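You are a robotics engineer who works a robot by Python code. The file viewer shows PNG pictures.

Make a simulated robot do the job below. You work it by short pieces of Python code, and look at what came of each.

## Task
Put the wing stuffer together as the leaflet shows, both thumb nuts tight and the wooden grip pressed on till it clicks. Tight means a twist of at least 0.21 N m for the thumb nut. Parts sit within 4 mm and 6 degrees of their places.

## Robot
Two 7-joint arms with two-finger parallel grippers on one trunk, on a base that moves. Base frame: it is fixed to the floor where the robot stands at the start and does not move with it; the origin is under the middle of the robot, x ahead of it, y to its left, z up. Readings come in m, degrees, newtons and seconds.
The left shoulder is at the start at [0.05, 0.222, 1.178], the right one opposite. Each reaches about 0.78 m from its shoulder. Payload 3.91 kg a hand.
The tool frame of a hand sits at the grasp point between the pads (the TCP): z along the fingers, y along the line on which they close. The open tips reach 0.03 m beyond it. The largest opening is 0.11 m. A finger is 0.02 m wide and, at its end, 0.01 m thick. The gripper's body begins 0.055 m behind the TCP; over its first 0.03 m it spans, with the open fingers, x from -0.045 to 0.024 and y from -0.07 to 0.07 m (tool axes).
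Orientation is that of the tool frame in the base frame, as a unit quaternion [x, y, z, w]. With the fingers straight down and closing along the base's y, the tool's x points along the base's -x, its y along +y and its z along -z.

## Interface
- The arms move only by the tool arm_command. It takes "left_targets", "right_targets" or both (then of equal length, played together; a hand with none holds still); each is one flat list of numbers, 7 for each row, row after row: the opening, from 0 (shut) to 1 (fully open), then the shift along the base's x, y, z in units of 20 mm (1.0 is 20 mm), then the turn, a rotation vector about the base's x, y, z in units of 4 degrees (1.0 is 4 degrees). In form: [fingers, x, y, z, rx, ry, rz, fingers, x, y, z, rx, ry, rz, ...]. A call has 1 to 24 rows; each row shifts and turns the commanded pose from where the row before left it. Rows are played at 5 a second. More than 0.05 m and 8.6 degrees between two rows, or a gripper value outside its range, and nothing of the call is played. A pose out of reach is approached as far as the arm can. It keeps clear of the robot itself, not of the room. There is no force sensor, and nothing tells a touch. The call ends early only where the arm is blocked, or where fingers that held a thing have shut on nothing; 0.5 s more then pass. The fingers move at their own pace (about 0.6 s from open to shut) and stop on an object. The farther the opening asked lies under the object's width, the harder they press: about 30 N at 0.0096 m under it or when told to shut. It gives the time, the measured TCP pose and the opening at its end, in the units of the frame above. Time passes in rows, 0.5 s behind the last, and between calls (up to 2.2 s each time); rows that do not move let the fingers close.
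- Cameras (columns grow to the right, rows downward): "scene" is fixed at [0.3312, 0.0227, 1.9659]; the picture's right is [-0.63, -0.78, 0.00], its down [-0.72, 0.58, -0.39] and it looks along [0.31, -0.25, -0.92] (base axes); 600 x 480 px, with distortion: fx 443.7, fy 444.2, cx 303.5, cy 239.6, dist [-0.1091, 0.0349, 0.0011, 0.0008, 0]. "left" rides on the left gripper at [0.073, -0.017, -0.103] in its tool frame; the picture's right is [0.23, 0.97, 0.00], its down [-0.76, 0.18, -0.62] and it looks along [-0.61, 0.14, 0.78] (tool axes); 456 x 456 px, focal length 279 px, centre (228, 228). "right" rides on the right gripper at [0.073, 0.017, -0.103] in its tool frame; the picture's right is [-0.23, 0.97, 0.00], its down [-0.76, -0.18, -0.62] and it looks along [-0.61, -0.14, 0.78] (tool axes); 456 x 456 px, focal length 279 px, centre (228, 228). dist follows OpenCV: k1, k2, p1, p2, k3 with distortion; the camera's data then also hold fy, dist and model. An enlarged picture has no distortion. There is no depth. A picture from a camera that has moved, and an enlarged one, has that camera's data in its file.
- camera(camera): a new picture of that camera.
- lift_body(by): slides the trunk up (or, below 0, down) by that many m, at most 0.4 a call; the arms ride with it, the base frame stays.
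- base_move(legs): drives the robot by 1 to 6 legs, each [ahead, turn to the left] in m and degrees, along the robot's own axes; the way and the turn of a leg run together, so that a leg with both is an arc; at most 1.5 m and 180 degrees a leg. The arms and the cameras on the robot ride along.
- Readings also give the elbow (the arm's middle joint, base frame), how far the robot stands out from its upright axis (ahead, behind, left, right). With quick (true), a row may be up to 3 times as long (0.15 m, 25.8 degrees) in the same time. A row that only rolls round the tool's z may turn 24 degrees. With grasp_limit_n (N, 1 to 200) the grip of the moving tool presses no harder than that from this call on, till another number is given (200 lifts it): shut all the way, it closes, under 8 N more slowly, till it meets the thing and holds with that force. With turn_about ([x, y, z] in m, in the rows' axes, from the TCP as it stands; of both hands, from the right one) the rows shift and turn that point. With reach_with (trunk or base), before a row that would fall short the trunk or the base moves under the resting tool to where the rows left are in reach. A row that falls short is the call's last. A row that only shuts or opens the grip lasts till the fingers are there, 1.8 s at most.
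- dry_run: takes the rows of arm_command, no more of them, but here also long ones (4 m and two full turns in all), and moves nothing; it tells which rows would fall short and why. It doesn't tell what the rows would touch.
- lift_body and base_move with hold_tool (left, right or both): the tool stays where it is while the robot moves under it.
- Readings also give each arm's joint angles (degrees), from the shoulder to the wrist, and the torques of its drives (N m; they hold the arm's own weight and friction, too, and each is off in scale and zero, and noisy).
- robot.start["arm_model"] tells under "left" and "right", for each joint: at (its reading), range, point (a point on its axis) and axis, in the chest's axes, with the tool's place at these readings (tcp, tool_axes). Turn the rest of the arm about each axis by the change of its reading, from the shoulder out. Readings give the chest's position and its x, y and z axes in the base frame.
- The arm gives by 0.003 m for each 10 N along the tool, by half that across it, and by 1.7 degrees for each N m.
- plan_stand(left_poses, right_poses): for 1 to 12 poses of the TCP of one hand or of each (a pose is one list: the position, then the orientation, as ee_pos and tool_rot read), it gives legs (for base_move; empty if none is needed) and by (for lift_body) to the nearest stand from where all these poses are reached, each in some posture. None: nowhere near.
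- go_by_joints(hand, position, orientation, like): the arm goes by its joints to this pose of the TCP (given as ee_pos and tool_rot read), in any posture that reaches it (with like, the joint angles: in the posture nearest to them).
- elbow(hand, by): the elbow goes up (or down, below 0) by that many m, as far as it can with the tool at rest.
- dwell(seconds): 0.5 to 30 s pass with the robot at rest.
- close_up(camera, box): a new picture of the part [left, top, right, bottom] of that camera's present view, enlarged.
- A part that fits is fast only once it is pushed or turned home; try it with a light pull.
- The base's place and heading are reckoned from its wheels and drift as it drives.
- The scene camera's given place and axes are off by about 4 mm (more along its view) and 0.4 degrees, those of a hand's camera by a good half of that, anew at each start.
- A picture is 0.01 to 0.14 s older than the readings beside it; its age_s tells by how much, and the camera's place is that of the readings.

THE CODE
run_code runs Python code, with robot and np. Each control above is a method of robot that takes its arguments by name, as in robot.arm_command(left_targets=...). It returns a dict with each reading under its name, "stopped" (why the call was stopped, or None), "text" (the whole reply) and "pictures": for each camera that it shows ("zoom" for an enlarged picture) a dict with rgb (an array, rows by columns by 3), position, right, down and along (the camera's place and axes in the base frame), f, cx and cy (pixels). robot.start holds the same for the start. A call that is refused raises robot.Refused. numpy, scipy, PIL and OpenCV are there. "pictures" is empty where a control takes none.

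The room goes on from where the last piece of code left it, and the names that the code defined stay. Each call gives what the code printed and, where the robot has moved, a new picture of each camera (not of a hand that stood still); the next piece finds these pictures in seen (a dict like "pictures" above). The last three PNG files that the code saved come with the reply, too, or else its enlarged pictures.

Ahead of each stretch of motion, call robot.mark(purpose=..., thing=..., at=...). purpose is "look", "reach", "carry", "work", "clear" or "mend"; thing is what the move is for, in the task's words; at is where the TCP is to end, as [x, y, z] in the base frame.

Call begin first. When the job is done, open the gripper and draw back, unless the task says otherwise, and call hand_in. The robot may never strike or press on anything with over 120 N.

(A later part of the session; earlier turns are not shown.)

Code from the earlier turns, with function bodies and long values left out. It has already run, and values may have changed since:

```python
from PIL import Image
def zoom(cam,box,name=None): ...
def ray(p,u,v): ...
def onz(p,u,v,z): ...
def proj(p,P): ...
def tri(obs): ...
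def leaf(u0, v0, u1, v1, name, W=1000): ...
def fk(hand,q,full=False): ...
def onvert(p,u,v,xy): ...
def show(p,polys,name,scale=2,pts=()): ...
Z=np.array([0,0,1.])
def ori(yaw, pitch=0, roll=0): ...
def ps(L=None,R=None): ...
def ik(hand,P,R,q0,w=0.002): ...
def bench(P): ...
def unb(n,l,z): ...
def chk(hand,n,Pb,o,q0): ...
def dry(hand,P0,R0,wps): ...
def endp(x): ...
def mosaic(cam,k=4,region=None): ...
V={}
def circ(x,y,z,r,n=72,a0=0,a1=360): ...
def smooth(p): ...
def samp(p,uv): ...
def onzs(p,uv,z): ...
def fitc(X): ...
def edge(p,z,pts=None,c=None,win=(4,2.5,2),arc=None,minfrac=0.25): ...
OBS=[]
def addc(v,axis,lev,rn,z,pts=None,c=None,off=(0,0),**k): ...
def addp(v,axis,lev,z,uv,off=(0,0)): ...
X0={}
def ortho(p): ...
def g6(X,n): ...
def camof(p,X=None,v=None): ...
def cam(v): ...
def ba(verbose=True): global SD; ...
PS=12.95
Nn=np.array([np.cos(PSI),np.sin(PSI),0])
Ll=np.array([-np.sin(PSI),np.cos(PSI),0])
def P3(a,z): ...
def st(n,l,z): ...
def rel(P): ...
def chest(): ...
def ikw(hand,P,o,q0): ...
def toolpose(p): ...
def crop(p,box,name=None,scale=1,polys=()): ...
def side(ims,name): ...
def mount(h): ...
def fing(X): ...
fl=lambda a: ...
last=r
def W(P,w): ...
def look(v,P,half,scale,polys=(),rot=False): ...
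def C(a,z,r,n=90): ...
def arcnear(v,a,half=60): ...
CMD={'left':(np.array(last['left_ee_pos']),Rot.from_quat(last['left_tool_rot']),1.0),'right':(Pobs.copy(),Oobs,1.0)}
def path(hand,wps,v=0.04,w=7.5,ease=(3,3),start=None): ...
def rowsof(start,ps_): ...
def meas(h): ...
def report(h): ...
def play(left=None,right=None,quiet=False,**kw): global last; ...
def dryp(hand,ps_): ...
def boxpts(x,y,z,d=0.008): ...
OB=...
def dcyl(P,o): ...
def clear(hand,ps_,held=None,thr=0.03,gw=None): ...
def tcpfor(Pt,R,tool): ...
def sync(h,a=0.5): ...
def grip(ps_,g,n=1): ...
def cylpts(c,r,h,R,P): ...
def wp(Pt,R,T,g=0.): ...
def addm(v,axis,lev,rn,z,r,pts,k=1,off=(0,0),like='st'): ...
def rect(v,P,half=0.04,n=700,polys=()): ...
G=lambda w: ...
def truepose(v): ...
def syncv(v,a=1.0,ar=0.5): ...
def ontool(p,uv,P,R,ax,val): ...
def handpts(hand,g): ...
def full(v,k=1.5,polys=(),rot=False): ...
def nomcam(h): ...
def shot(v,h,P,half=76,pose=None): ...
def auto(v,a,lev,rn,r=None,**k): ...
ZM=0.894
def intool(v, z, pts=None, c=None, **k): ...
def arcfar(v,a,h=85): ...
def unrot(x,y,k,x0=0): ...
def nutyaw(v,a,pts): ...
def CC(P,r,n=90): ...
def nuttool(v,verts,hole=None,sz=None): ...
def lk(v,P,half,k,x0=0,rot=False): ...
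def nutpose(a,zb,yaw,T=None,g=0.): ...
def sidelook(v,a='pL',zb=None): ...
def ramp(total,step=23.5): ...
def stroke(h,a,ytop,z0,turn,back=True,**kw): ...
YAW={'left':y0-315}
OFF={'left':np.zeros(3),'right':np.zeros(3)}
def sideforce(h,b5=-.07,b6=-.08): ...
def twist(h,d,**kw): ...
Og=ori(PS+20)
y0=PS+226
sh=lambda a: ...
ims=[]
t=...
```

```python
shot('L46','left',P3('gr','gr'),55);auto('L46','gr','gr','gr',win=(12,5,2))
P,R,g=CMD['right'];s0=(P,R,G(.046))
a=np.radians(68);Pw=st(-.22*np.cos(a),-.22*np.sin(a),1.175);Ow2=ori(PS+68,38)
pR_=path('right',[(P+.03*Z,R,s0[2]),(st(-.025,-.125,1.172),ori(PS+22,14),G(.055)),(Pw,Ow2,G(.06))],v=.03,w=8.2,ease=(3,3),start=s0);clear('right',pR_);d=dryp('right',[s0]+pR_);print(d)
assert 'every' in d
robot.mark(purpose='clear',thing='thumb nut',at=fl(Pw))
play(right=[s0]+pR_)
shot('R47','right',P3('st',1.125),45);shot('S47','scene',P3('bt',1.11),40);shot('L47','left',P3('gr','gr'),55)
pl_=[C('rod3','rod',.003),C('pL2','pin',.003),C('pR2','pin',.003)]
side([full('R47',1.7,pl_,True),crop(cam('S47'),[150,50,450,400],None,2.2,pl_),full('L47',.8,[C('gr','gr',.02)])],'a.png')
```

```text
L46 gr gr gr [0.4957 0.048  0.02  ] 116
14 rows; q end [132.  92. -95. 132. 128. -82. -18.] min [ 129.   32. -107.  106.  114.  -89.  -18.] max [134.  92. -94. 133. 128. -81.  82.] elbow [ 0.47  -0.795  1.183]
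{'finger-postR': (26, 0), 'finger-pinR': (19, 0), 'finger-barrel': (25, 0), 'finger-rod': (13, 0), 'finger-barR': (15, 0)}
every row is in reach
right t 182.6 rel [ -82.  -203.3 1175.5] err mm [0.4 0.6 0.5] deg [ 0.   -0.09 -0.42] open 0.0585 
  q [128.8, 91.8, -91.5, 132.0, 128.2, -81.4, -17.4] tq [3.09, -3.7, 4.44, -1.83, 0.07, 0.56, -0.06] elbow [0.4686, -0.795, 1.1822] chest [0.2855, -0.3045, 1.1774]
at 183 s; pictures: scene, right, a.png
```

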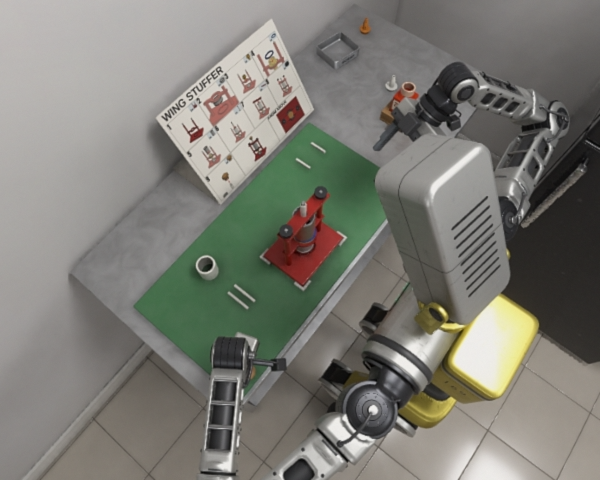

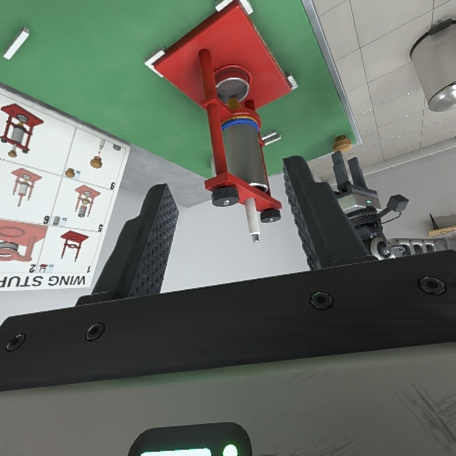

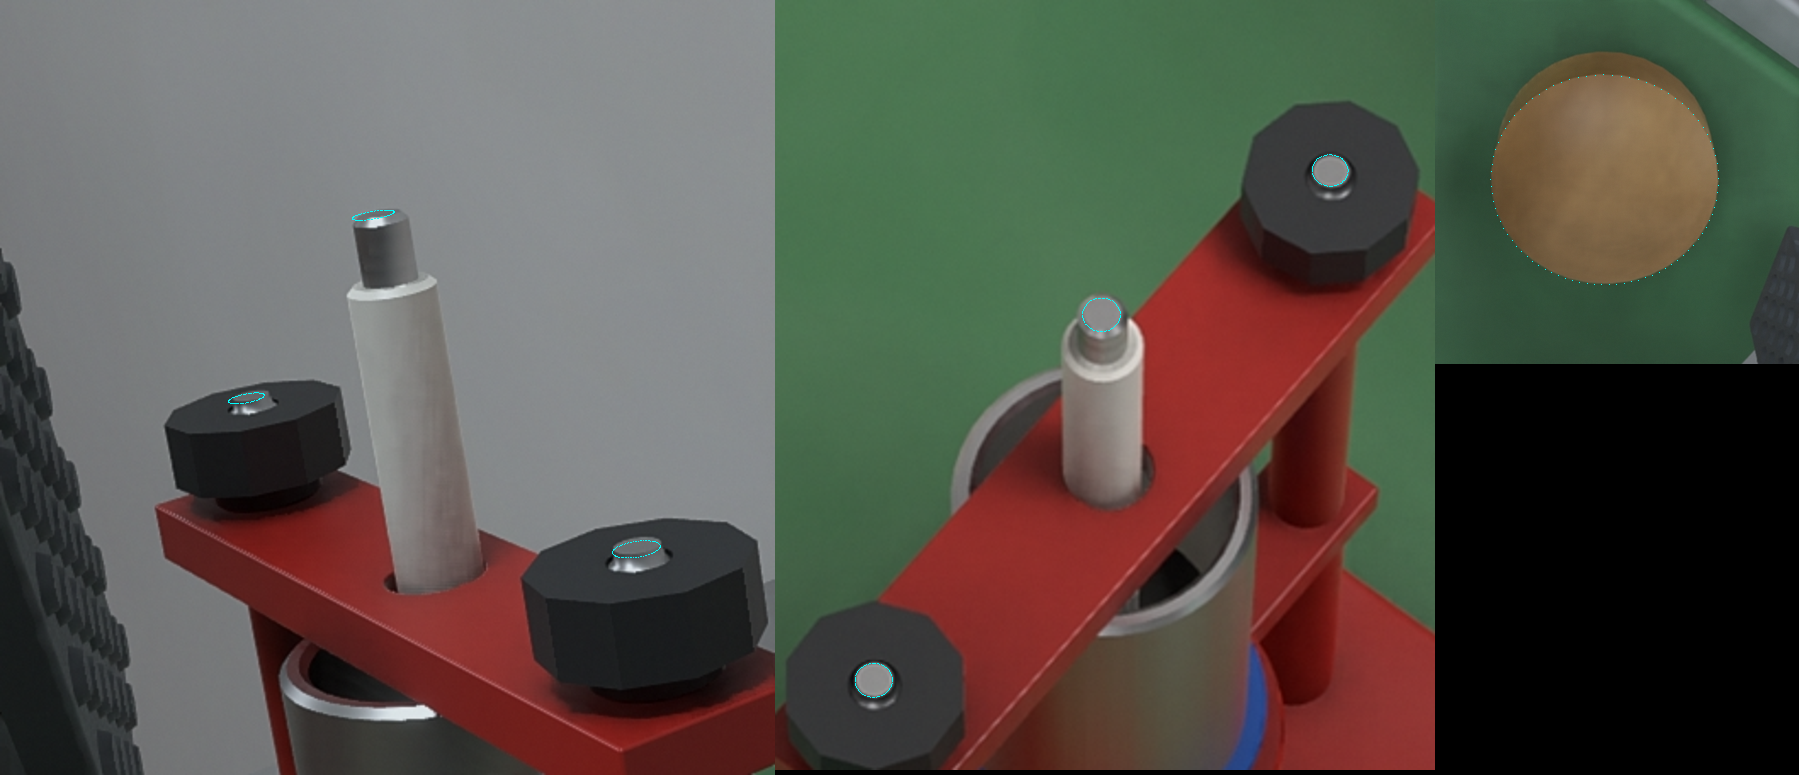

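```python
addp('R47','rod3','rod',1.146,unrot(379,214,1.7));addp('R47','pL2','pin',1.1,unrot(250.5,397,1.7));addp('R47','pR2','pin',1.1,unrot(638,546.5,1.7))
auto('L47','gr','gr','gr',win=(5,2));auto('S47','rod3','rod','rodtop',win=(2,2))
ba(['rod3','gr']);syncv('L47',0,0)
P,R=truepose('L47');p0,r0,g=CMD['left'];CMD['left']=(p0+(P-p0)*[.8,.8,.4],r0,g)
Gg=P3('gr',.936)
robot.mark(purpose='reach',thing='wooden grip',at=fl(Gg))
play(left=grip(path('left',[(Gg,Og,G(.056))],v=.02,ease=(2,2)),0.0),grasp_limit_n=200)
shot('L48','left',P3('gr','gr'),60)
for z in (.015,.0165,.018): intool('L48',z,c=[0,0,.02],win=(14,6,3,2))
full('L48',1).save('a.png')
```

```text
L47 gr gr gr [0.4958 0.048  0.02  ] 117
S47 rod3 rod rodtop [ 0.6611 -0.2497  0.0035] 82
cost 120.1 [('L1', 'st', 'bridge', 2.9), ('R2', 'pL', 'pin', 2.6), ('R2', 'st', 'bridge', 2.0), ('R1', 'st', 'seat', 1.9), ('S4', 'cup4', 'cup4', 2.1), ('L7', 'st', 'bridge', 2.5), ('R7', 'st', 'bridge', 2.1), ('R7', 'noz7', 'noz7', 3.0), ('R8', 'nz', 'nz', 2.3), ('R8', 'st', 'bridge', 2.0), ('L8', 'st', 'bridge', 2.1), ('S9s', 'nz', 'nz', 2.2), ('S47', 'rod3', 'rod', 2.3)]
camleft [1.4 0.1 2.1] [ 0.11  0.14 -0.08] [0.2 0.3 0.5]
camright [ 0.5 -1.9  2.8] [ 0.3   0.   -0.13] [0.2 0.3 0.5]
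camscene [2.2 2.2 3.1] [0.18 0.12 0.09] [1.7 1.8 1.5]
odo [-5.9  0.5 -0.2] [-0.01 -0.01  0.51] [2.1 1.7 0.7]
gr.x 495.8(0.4); gr.y 48.1(0.4); rod3.x 661.2(0.3); rod3.y -250.0(0.3); z.gr 919.8(0.6); r.gr 20.0(0.1)
true-cmd [ 0.6 -0.8 -2.5] [-0.04  0.06 -0.07] true-picpose [-0.2 -0.2  0.2]
left t 184.7 rel [-93.5 329.  935.5] err mm [-0.3  0.9 -0.5] deg [0.   0.   0.04] open 0.0381 
  q [90.0, 80.9, -102.8, 135.8, -99.3, 81.1, -105.7] tq [7.43, 0.75, 5.27, -0.07, -0.02, -0.1, -0.05] elbow [0.2694, 0.2218, 1.1754] chest [0.2855, -0.3045, 1.1774]
in tool [-1.07  0.02 20.12] 98
in tool [-2.01  0.22 20.38] 98
in tool [-2.96  0.41 20.64] 99
at 185 s; pictures: scene, left, a.png
```

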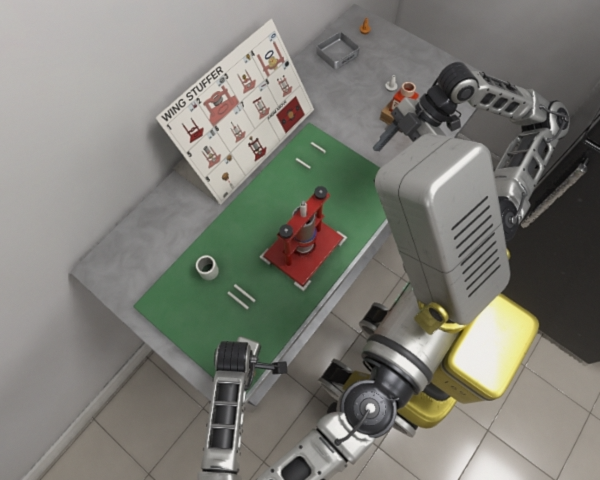

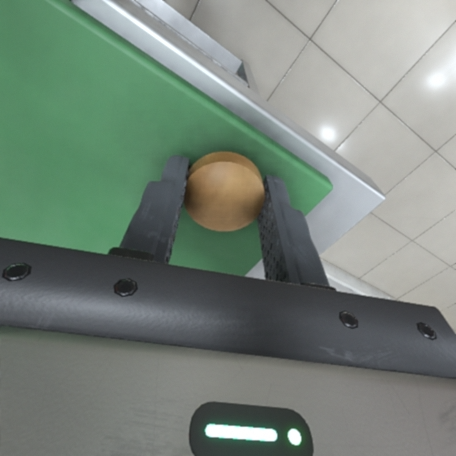

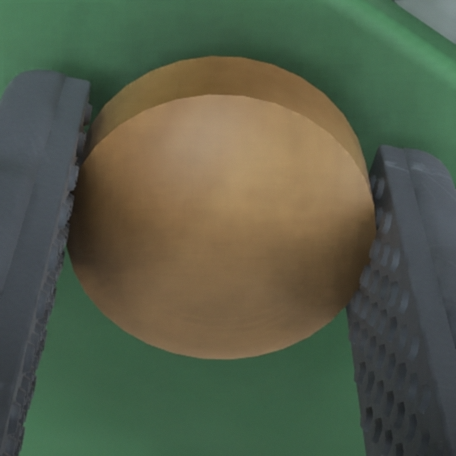

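```python
OBS[:]=[o for o in OBS if o[:2]!=('S47','rod3')]
P,R,g=CMD['left'];grT=np.array([-.0007,0,.0412]);held=np.r_[cylpts(P3('gr',ZM),.013,.014,R,P),cylpts(P3('gr',.908),.02,.018,R,P)]
OB['nutL']=('pL',.015,1.09,1.107);OB['nutR']=('pR',.015,1.09,1.107)
Ok=ori(PS-20)
w=[(P+.05*Z,R,0),(st(-.06,.21,1.14),ori(PS+3),0),(st(-.01,.04,1.203),ori(PS-17),0),wp(P3('rod3',1.1505),Ok,grT)]
p=path('left',w,v=.034,ease=(3,7));clear('left',p,held,gw=.35);d=dryp('left',p);print(d);assert 'every' in d
robot.mark(purpose='carry',thing='wooden grip',at=fl(P3('rod3',1.178)))
play(left=p)
shot('L49','left',P3('rod3',1.14),80);shot('R49','right',P3('rod3',1.15),38);shot('S49','scene',P3('rod3',1.15),40)
shot('L49a','left',P3('pL2','pin'),38,'L49');shot('L49b','left',P3('pR2','pin'),38,'L49')
pl_=[C('rod3','rod',.003),C('rod3',1.1505,.013),C('rod3',1.1773,.02),C('pL2','pin',.003),C('pR2','pin',.003)]
side([full('L49',1,pl_),full('L49a',1,pl_),full('L49b',1,pl_)],'a.png');side([full('R49',1.8,pl_,True),look('S49',P3('rod3',1.15),80,3,pl_)],'b.png')
```

```text
19 rows; q end [ 116.    6.  -82.   83.  -65.  103. -120.] min [  91.    6. -102.   83.  -97.   83. -120.] max [ 117.   82.  -81.  137.  -61.  104. -102.] elbow [ 0.535 -0.     1.31 ]
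{'finger-mat': (23, 0), 'held-mat': (11, 0), 'finger-rod': (21, 18), 'held-rod': (8, 18)}
every row is in reach
left t 188.8 rel [   2.7    1.6 1191.7] err mm [2.1 0.9 0. ] deg [ 0.11 -0.03  0.28] open 0.0381 
  q [118.0, 5.9, -85.3, 81.8, -63.2, 100.8, -121.5] tq [13.81, 4.1, 5.99, -2.34, -0.04, -0.08, -0.01] elbow [0.5292, -0.001, 1.3174] chest [0.2831, -0.3044, 1.1778]
at 189 s; pictures: scene, left, a.png, b.png
```

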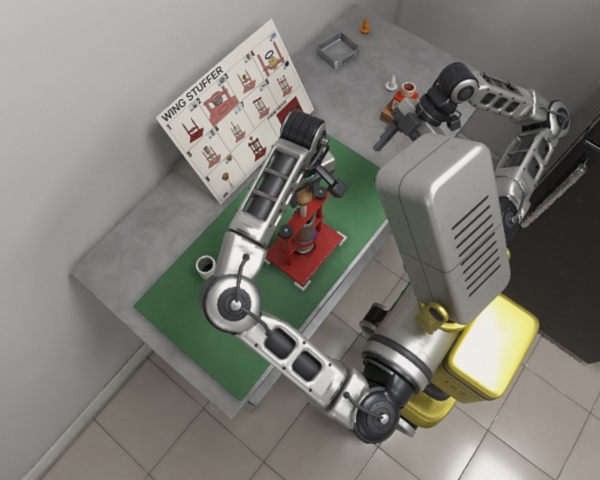

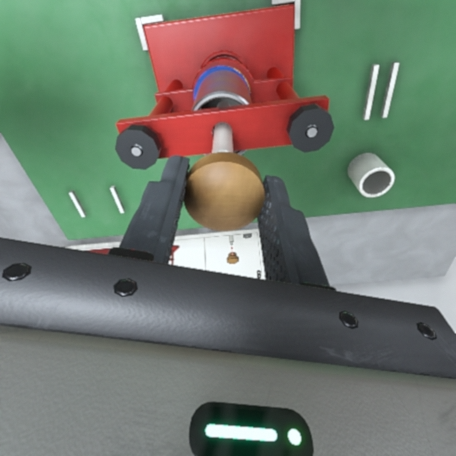

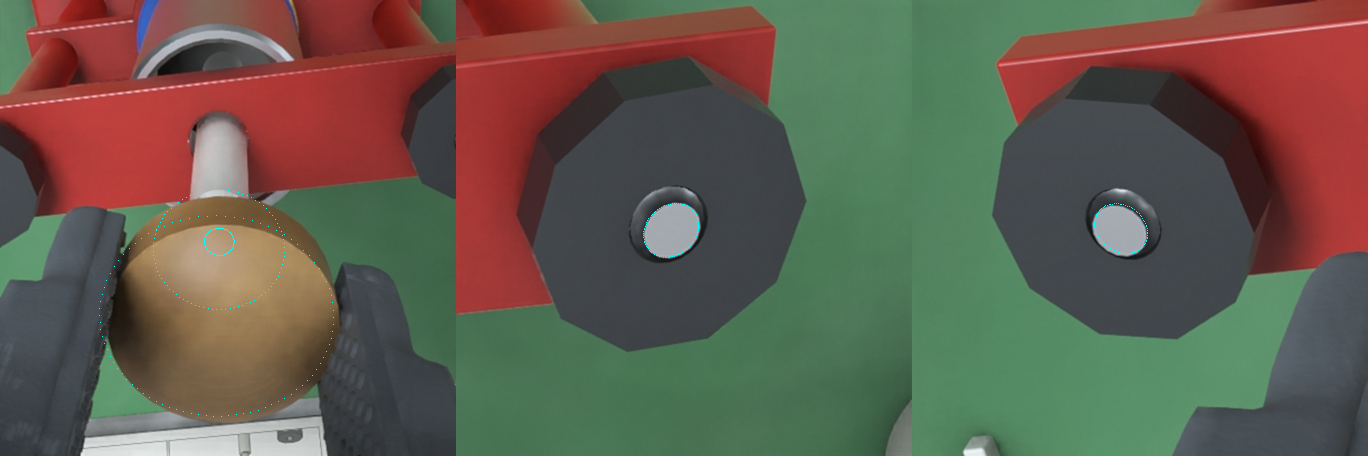

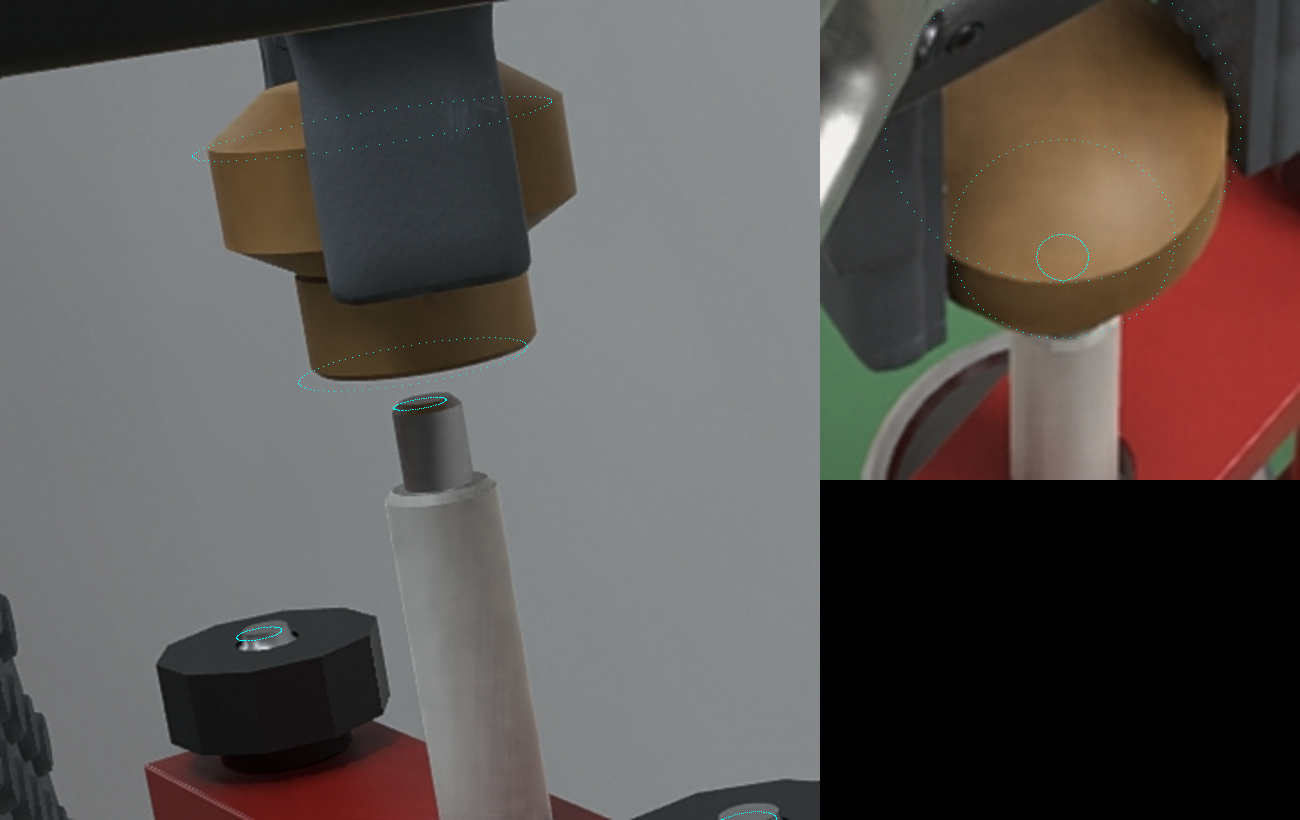

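```python
auto('L49a','pL2','pin','pintop',win=(4,2));auto('L49b','pR2','pin','pintop',win=(4,2))
X0.update({'k.x':X0['rod3.x'],'k.y':X0['rod3.y'],'z.k':1.178})
addc('L49','k','k','gr',1.178,[(109,320),(222,224),(340,322),(222,423)])
addp('R49','k','k',1.178,unrot(385.5,122.5,1.8));addp('R49','rod3','rod',1.146,unrot(426,400,1.8));addp('R49','pL2','pin',1.1,unrot(265.5,627.5,1.8))
ba(['k.','z.k','rod3']);syncv('L49',0,0);dk=P3('k','k')-P3('rod3','rod');print((rel(P3('k','k'))-rel(P3('rod3','rod')))*1000)
```

```text
L49a pL2 pin pintop [ 0.6472 -0.1921  0.0031] 120
L49b pR2 pin pintop [ 0.6741 -0.3093  0.0031] 120
L49 k k gr [ 0.6624 -0.2506  0.0202] 90
cost 120.1 [('L1', 'st', 'bridge', 2.9), ('R2', 'pL', 'pin', 2.7), ('R2', 'st', 'bridge', 2.0), ('R1', 'st', 'seat', 1.8), ('S4', 'cup4', 'cup4', 2.2), ('L7', 'st', 'bridge', 2.5), ('R7', 'st', 'bridge', 2.1), ('R7', 'noz7', 'noz7', 3.0), ('R8', 'nz', 'nz', 2.3), ('R8', 'st', 'bridge', 2.0), ('L8', 'st', 'bridge', 2.1), ('S9s', 'nz', 'nz', 2.2)]
camleft [1.4 0.  2.1] [ 0.1   0.13 -0.07] [0.2 0.3 0.5]
camright [ 0.5 -1.9  2.8] [ 0.31  0.02 -0.13] [0.2 0.3 0.5]
camscene [2.1 2.1 3. ] [0.17 0.13 0.1 ] [1.7 1.7 1.5]
odo [-5.8  0.5 -0.2] [-0.01 -0.01  0.52] [2.1 1.7 0.7]
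rod3.x 661.2(0.3); rod3.y -250.1(0.3); k.x 662.4(0.3); k.y -248.8(0.3); z.k 1177.2(0.5)
true-cmd [ 1.5  1.  -0.1] [ 0.1  -0.04  0.27] true-picpose [-0.3  0.1 -0.4]
[ 1.4489  1.0261 31.3731]
at 189 s; pictures: none, as the robot has not moved
```

```python
def force(h,t0):
    q=np.array(last[h+'_joint angles']);c,Rc=chest();f=lambda q:(lambda P,R:Rc.apply(P+R@[0,0,.03]))(*fk(h,q))
    J=np.array([(f(q+.01*np.eye(7)[i])-f(q))/np.radians(.01) for i in range(6)]);w=np.array([1,1,1,1.5,5,5])
    F=np.linalg.lstsq(J*w[:,None],(np.array(last[h+'_joint torques'])-t0)[:6]*w,rcond=None)[0];return np.array([F@Nn,F@Ll,F[2]]).round(1)
T0=np.array(last['left_joint torques'])
Pk,R,g=CMD['left'];Pk=Pk-dk*[.9,.9,0]
robot.mark(purpose='work',thing='wooden grip',at=fl(Pk-.015*Z))
play(left=[(Pk-z*Z,R,0) for z in (.0015,.004,.007,.010,.013,.017)]);print(force('left',T0))
def knoblook(v):
    shot(v,'right',P3('rod3',1.15),38,'R49');V[v].update({k:V['R49'][k] for k in ('position','right','down','along')})
    return look(v,P3('rod3',1.145),150,2.2,[C('rod3','rod',.003),C('rod3',1.136,.013)],True)
knoblook('R50').save('a.png')
```

```text
left t 190.3 rel [  -0.3    0.6 1177.6] err mm [0.4 0.9 2.9] deg [ 0.15 -0.28  0.17] open 0.0381 
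  q [116.7, 6.2, -85.8, 84.1, -64.2, 99.2, -120.1] tq [11.94, 1.34, 4.37, -1.83, 0.17, -0.19, -0.05] elbow [0.5308, 0.004, 1.3123] chest [0.2826, -0.3043, 1.1778]
[-0.9 -1.  -6.5]
at 190 s; pictures: scene, left, a.png
```

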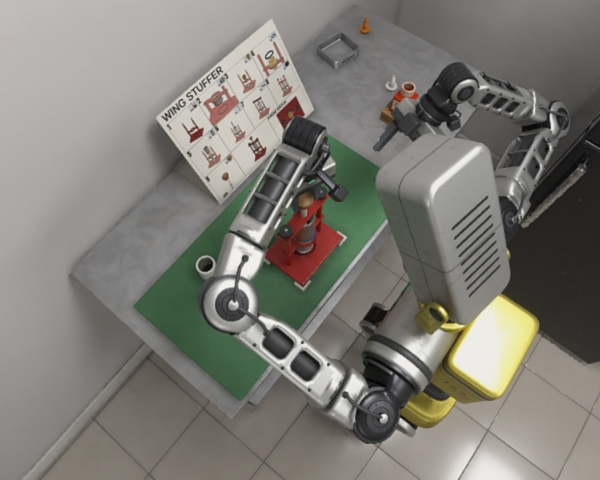

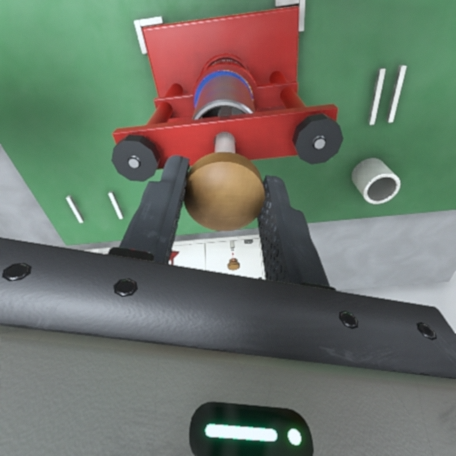

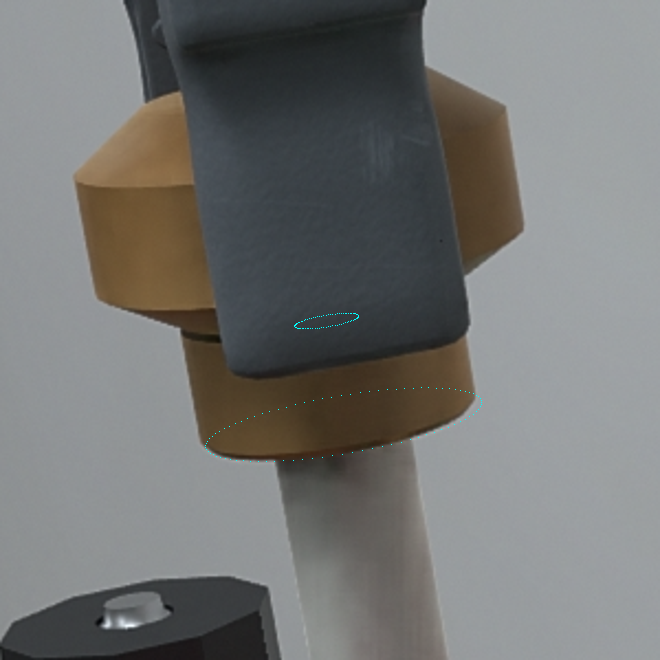

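```python
play(left=[(Pk-z*Z,R,0) for z in (.0195,.022,.024)]);print(force('left',T0))
knoblook('R51').save('a.png')
```

```text
left t 191.1 rel [  -0.1    1.1 1177.4] err mm [0.6 1.3 9.7] deg [-0.13 -0.44  0.28] open 0.0381 
  q [116.5, 6.5, -85.7, 84.5, -64.6, 98.9, -120.1] tq [4.46, -0.53, -0.84, 0.53, 0.5, -0.19, 0.03] elbow [0.5299, 0.0032, 1.3143] chest [0.2822, -0.3032, 1.1766]
[ -1.9  -1.2 -26.8]
at 191 s; pictures: scene, a.png
```

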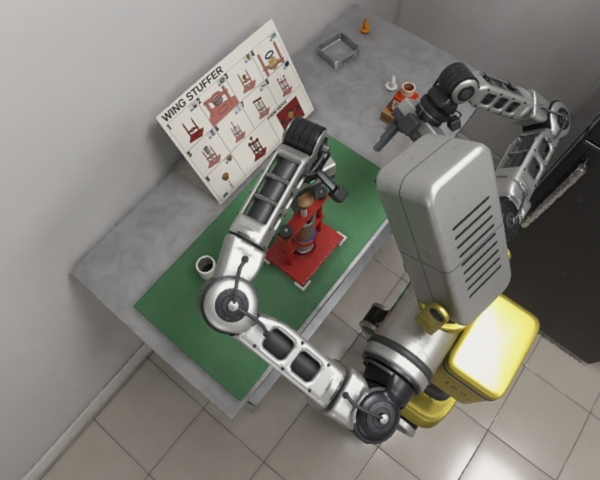

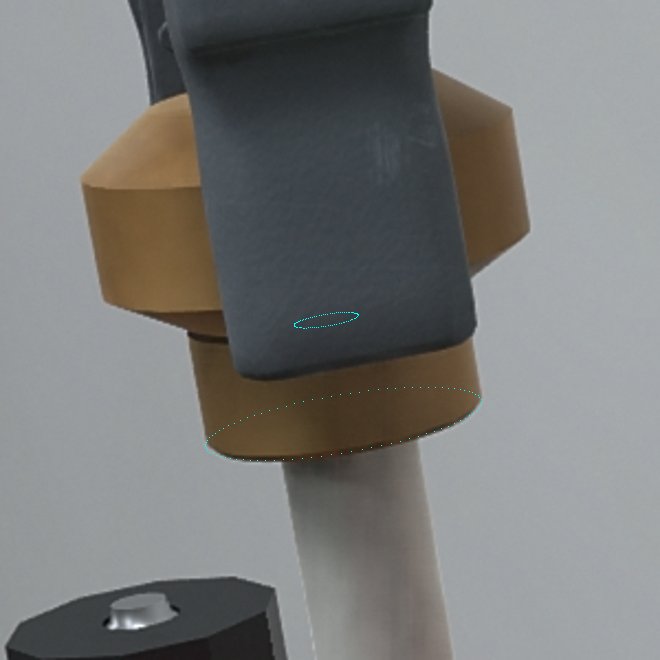

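```python
play(left=[(Pk-z*Z,R,0) for z in (.019,.013,.008)]);print(force('left',T0))
knoblook('R52').save('a.png')
```

```text
left t 192.0 rel [   0.2   -0.9 1184.3] err mm [ 0.9 -0.7  0.6] deg [ 0.11 -0.03  0.28] open 0.0381 
  q [118.0, 6.2, -86.4, 83.3, -62.9, 99.3, -120.9] tq [13.68, 3.06, 6.59, -2.11, -0.04, -0.05, -0.12] elbow [0.5288, -0.0004, 1.3166] chest [0.2833, -0.305, 1.1775]
[-0.3 -0.2 -0.2]
at 192 s; pictures: scene, left, a.png
```

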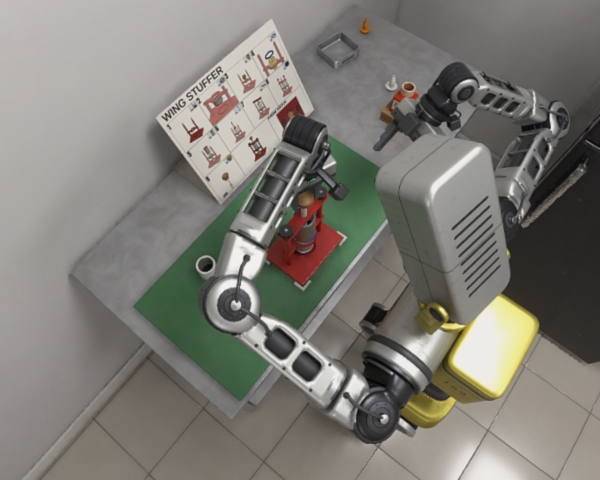

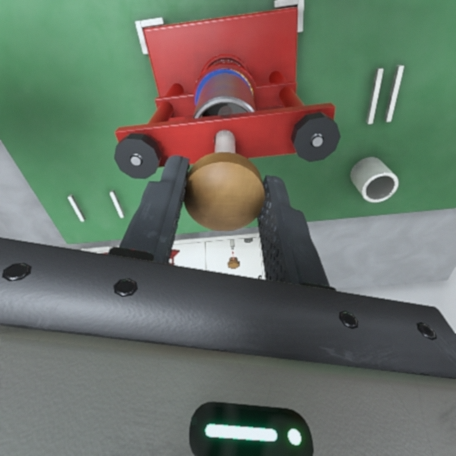

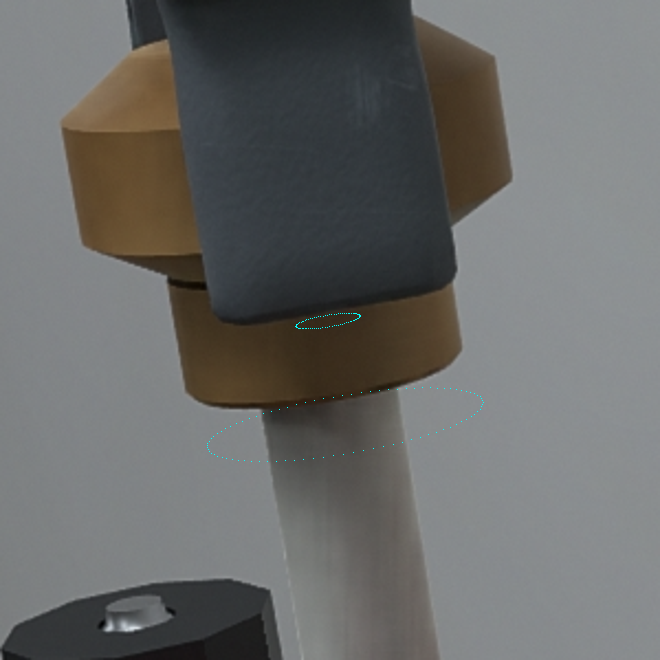

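```python
play(left=[(Pk-z*Z,R,0) for z in (.012,.0148)],quiet=True)
P=CMD['left'][0];s0=(P,R,G(.062));Pe=st(-.02,.2,1.21)
p=path('left',[(P+.03*Z,R,s0[2]),(st(-.005,.05,1.225),R,s0[2]),(Pe,R,G(.08))],v=.03,ease=(3,3),start=s0);d=dryp('left',[s0]+p);assert 'every' in d
robot.mark(purpose='clear',thing='wooden grip',at=fl(Pe))
play(left=[s0]+p)
shot('R53','right',P3('st',1.03),125);shot('S53','scene',P3('st',1.02),58);shot('R53b','right',P3('st',.96),50);zf=zoom('scene',[305,5,445,175])
side([full('R53',1.5,(),True),full('S53',1.4)],'a.png');side([full('R53b',1.2,[C('st',.9285,.026)],True),knoblook('R54'),Image.fromarray(zf['rgb'])],'b.png')
```

```text
left t 196.0 rel [ -16.5  202.  1209.1] err mm [ 3.5  2.  -0.9] deg [ 0.11 -0.03  0.05] open 0.0809 
  q [124.6, 41.9, -89.3, 104.6, -58.3, 105.8, -133.8] tq [11.52, -0.66, 5.95, -2.34, -0.01, -0.07, -0.04] elbow [0.4199, 0.1488, 1.3099] chest [0.2834, -0.3047, 1.1776]
at 196 s; pictures: scene, left, a.png, b.png
```

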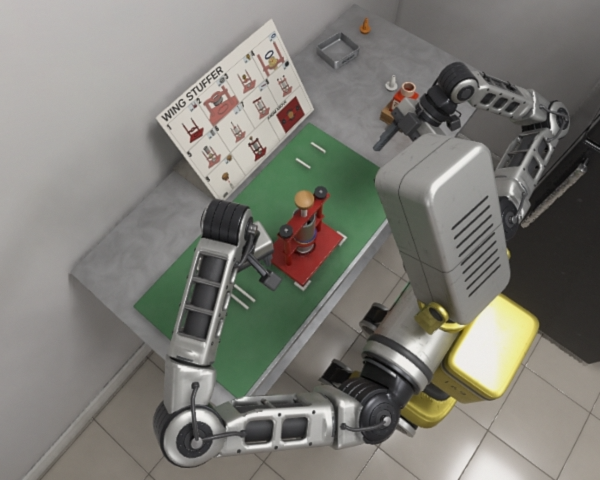

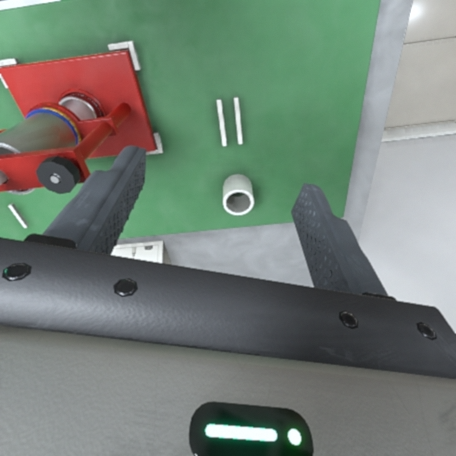

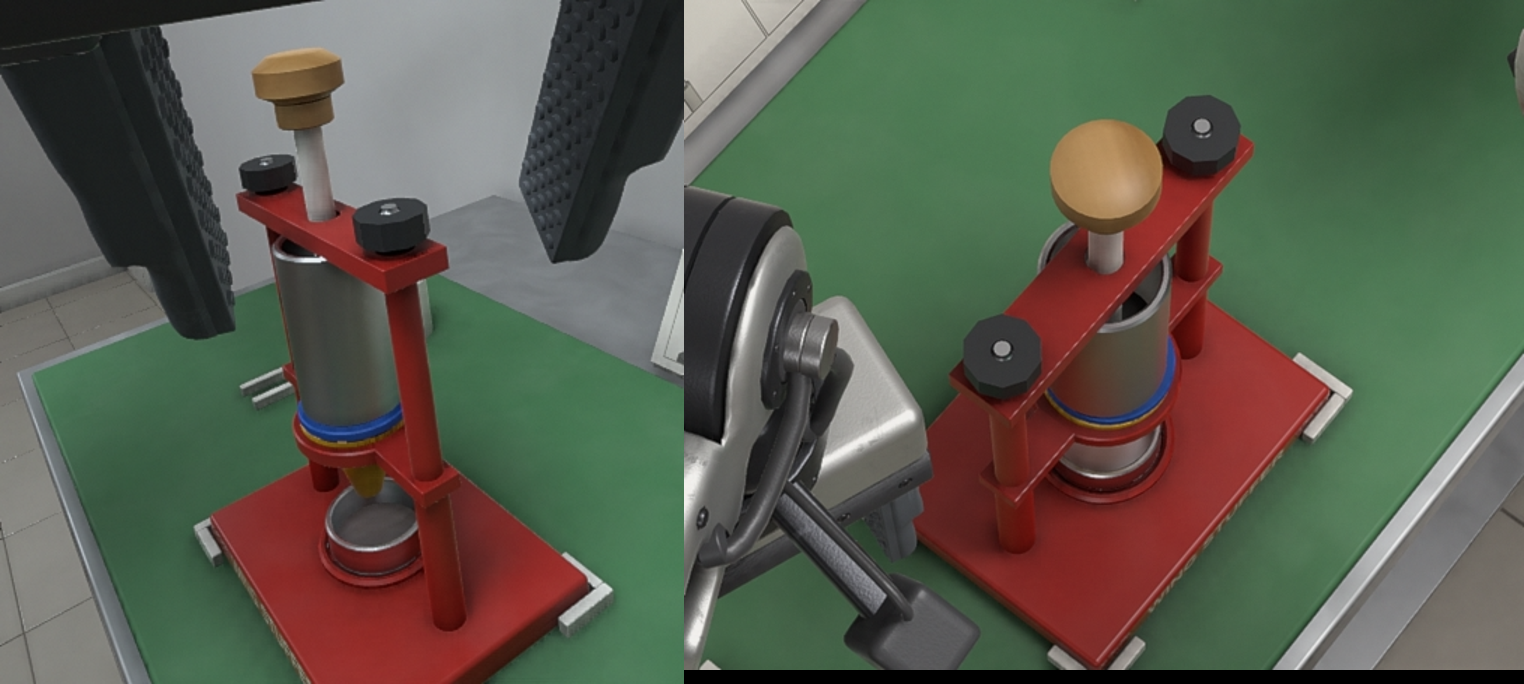

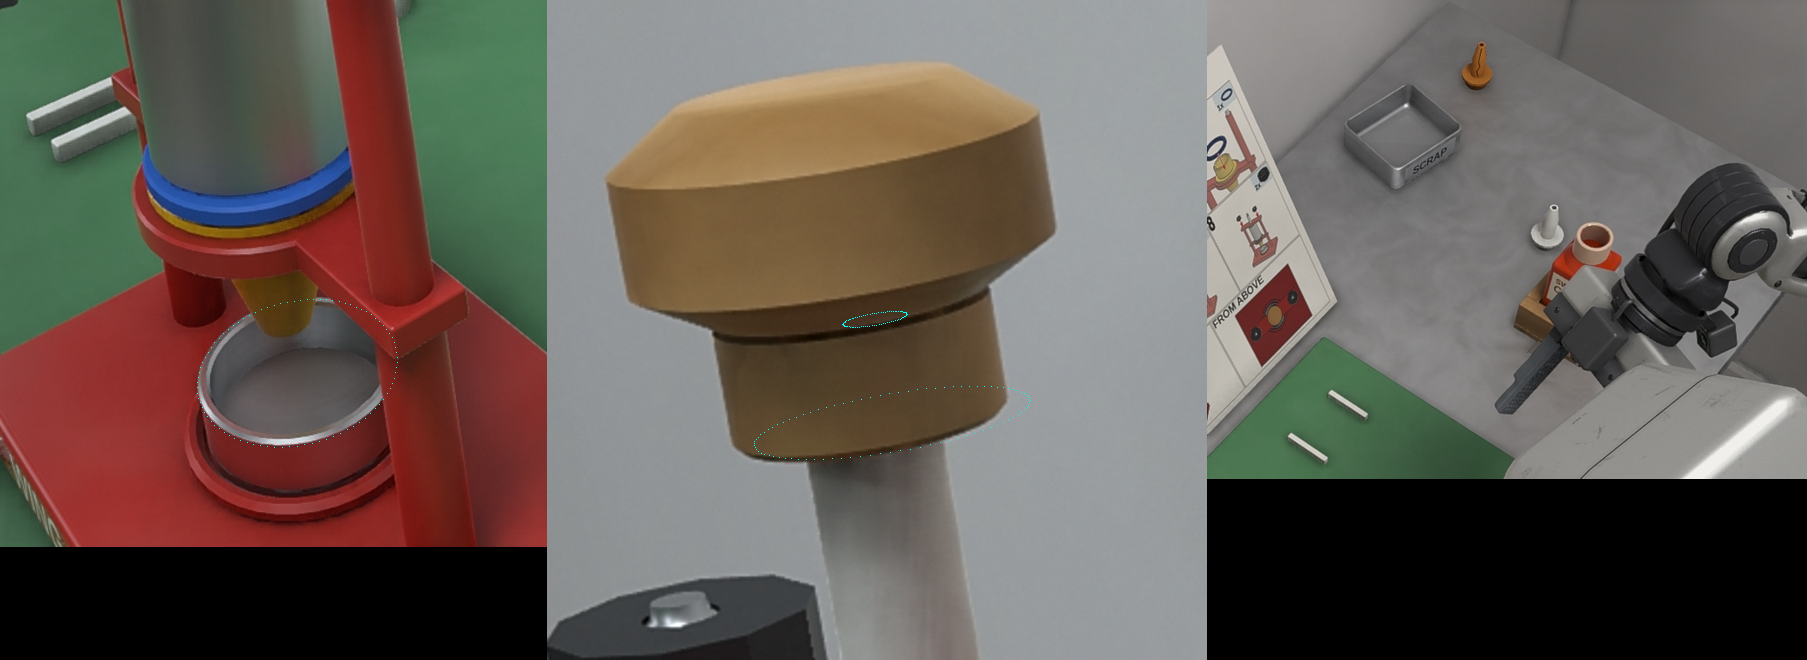

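Request:
hand_in()

```text
Handed in.
```

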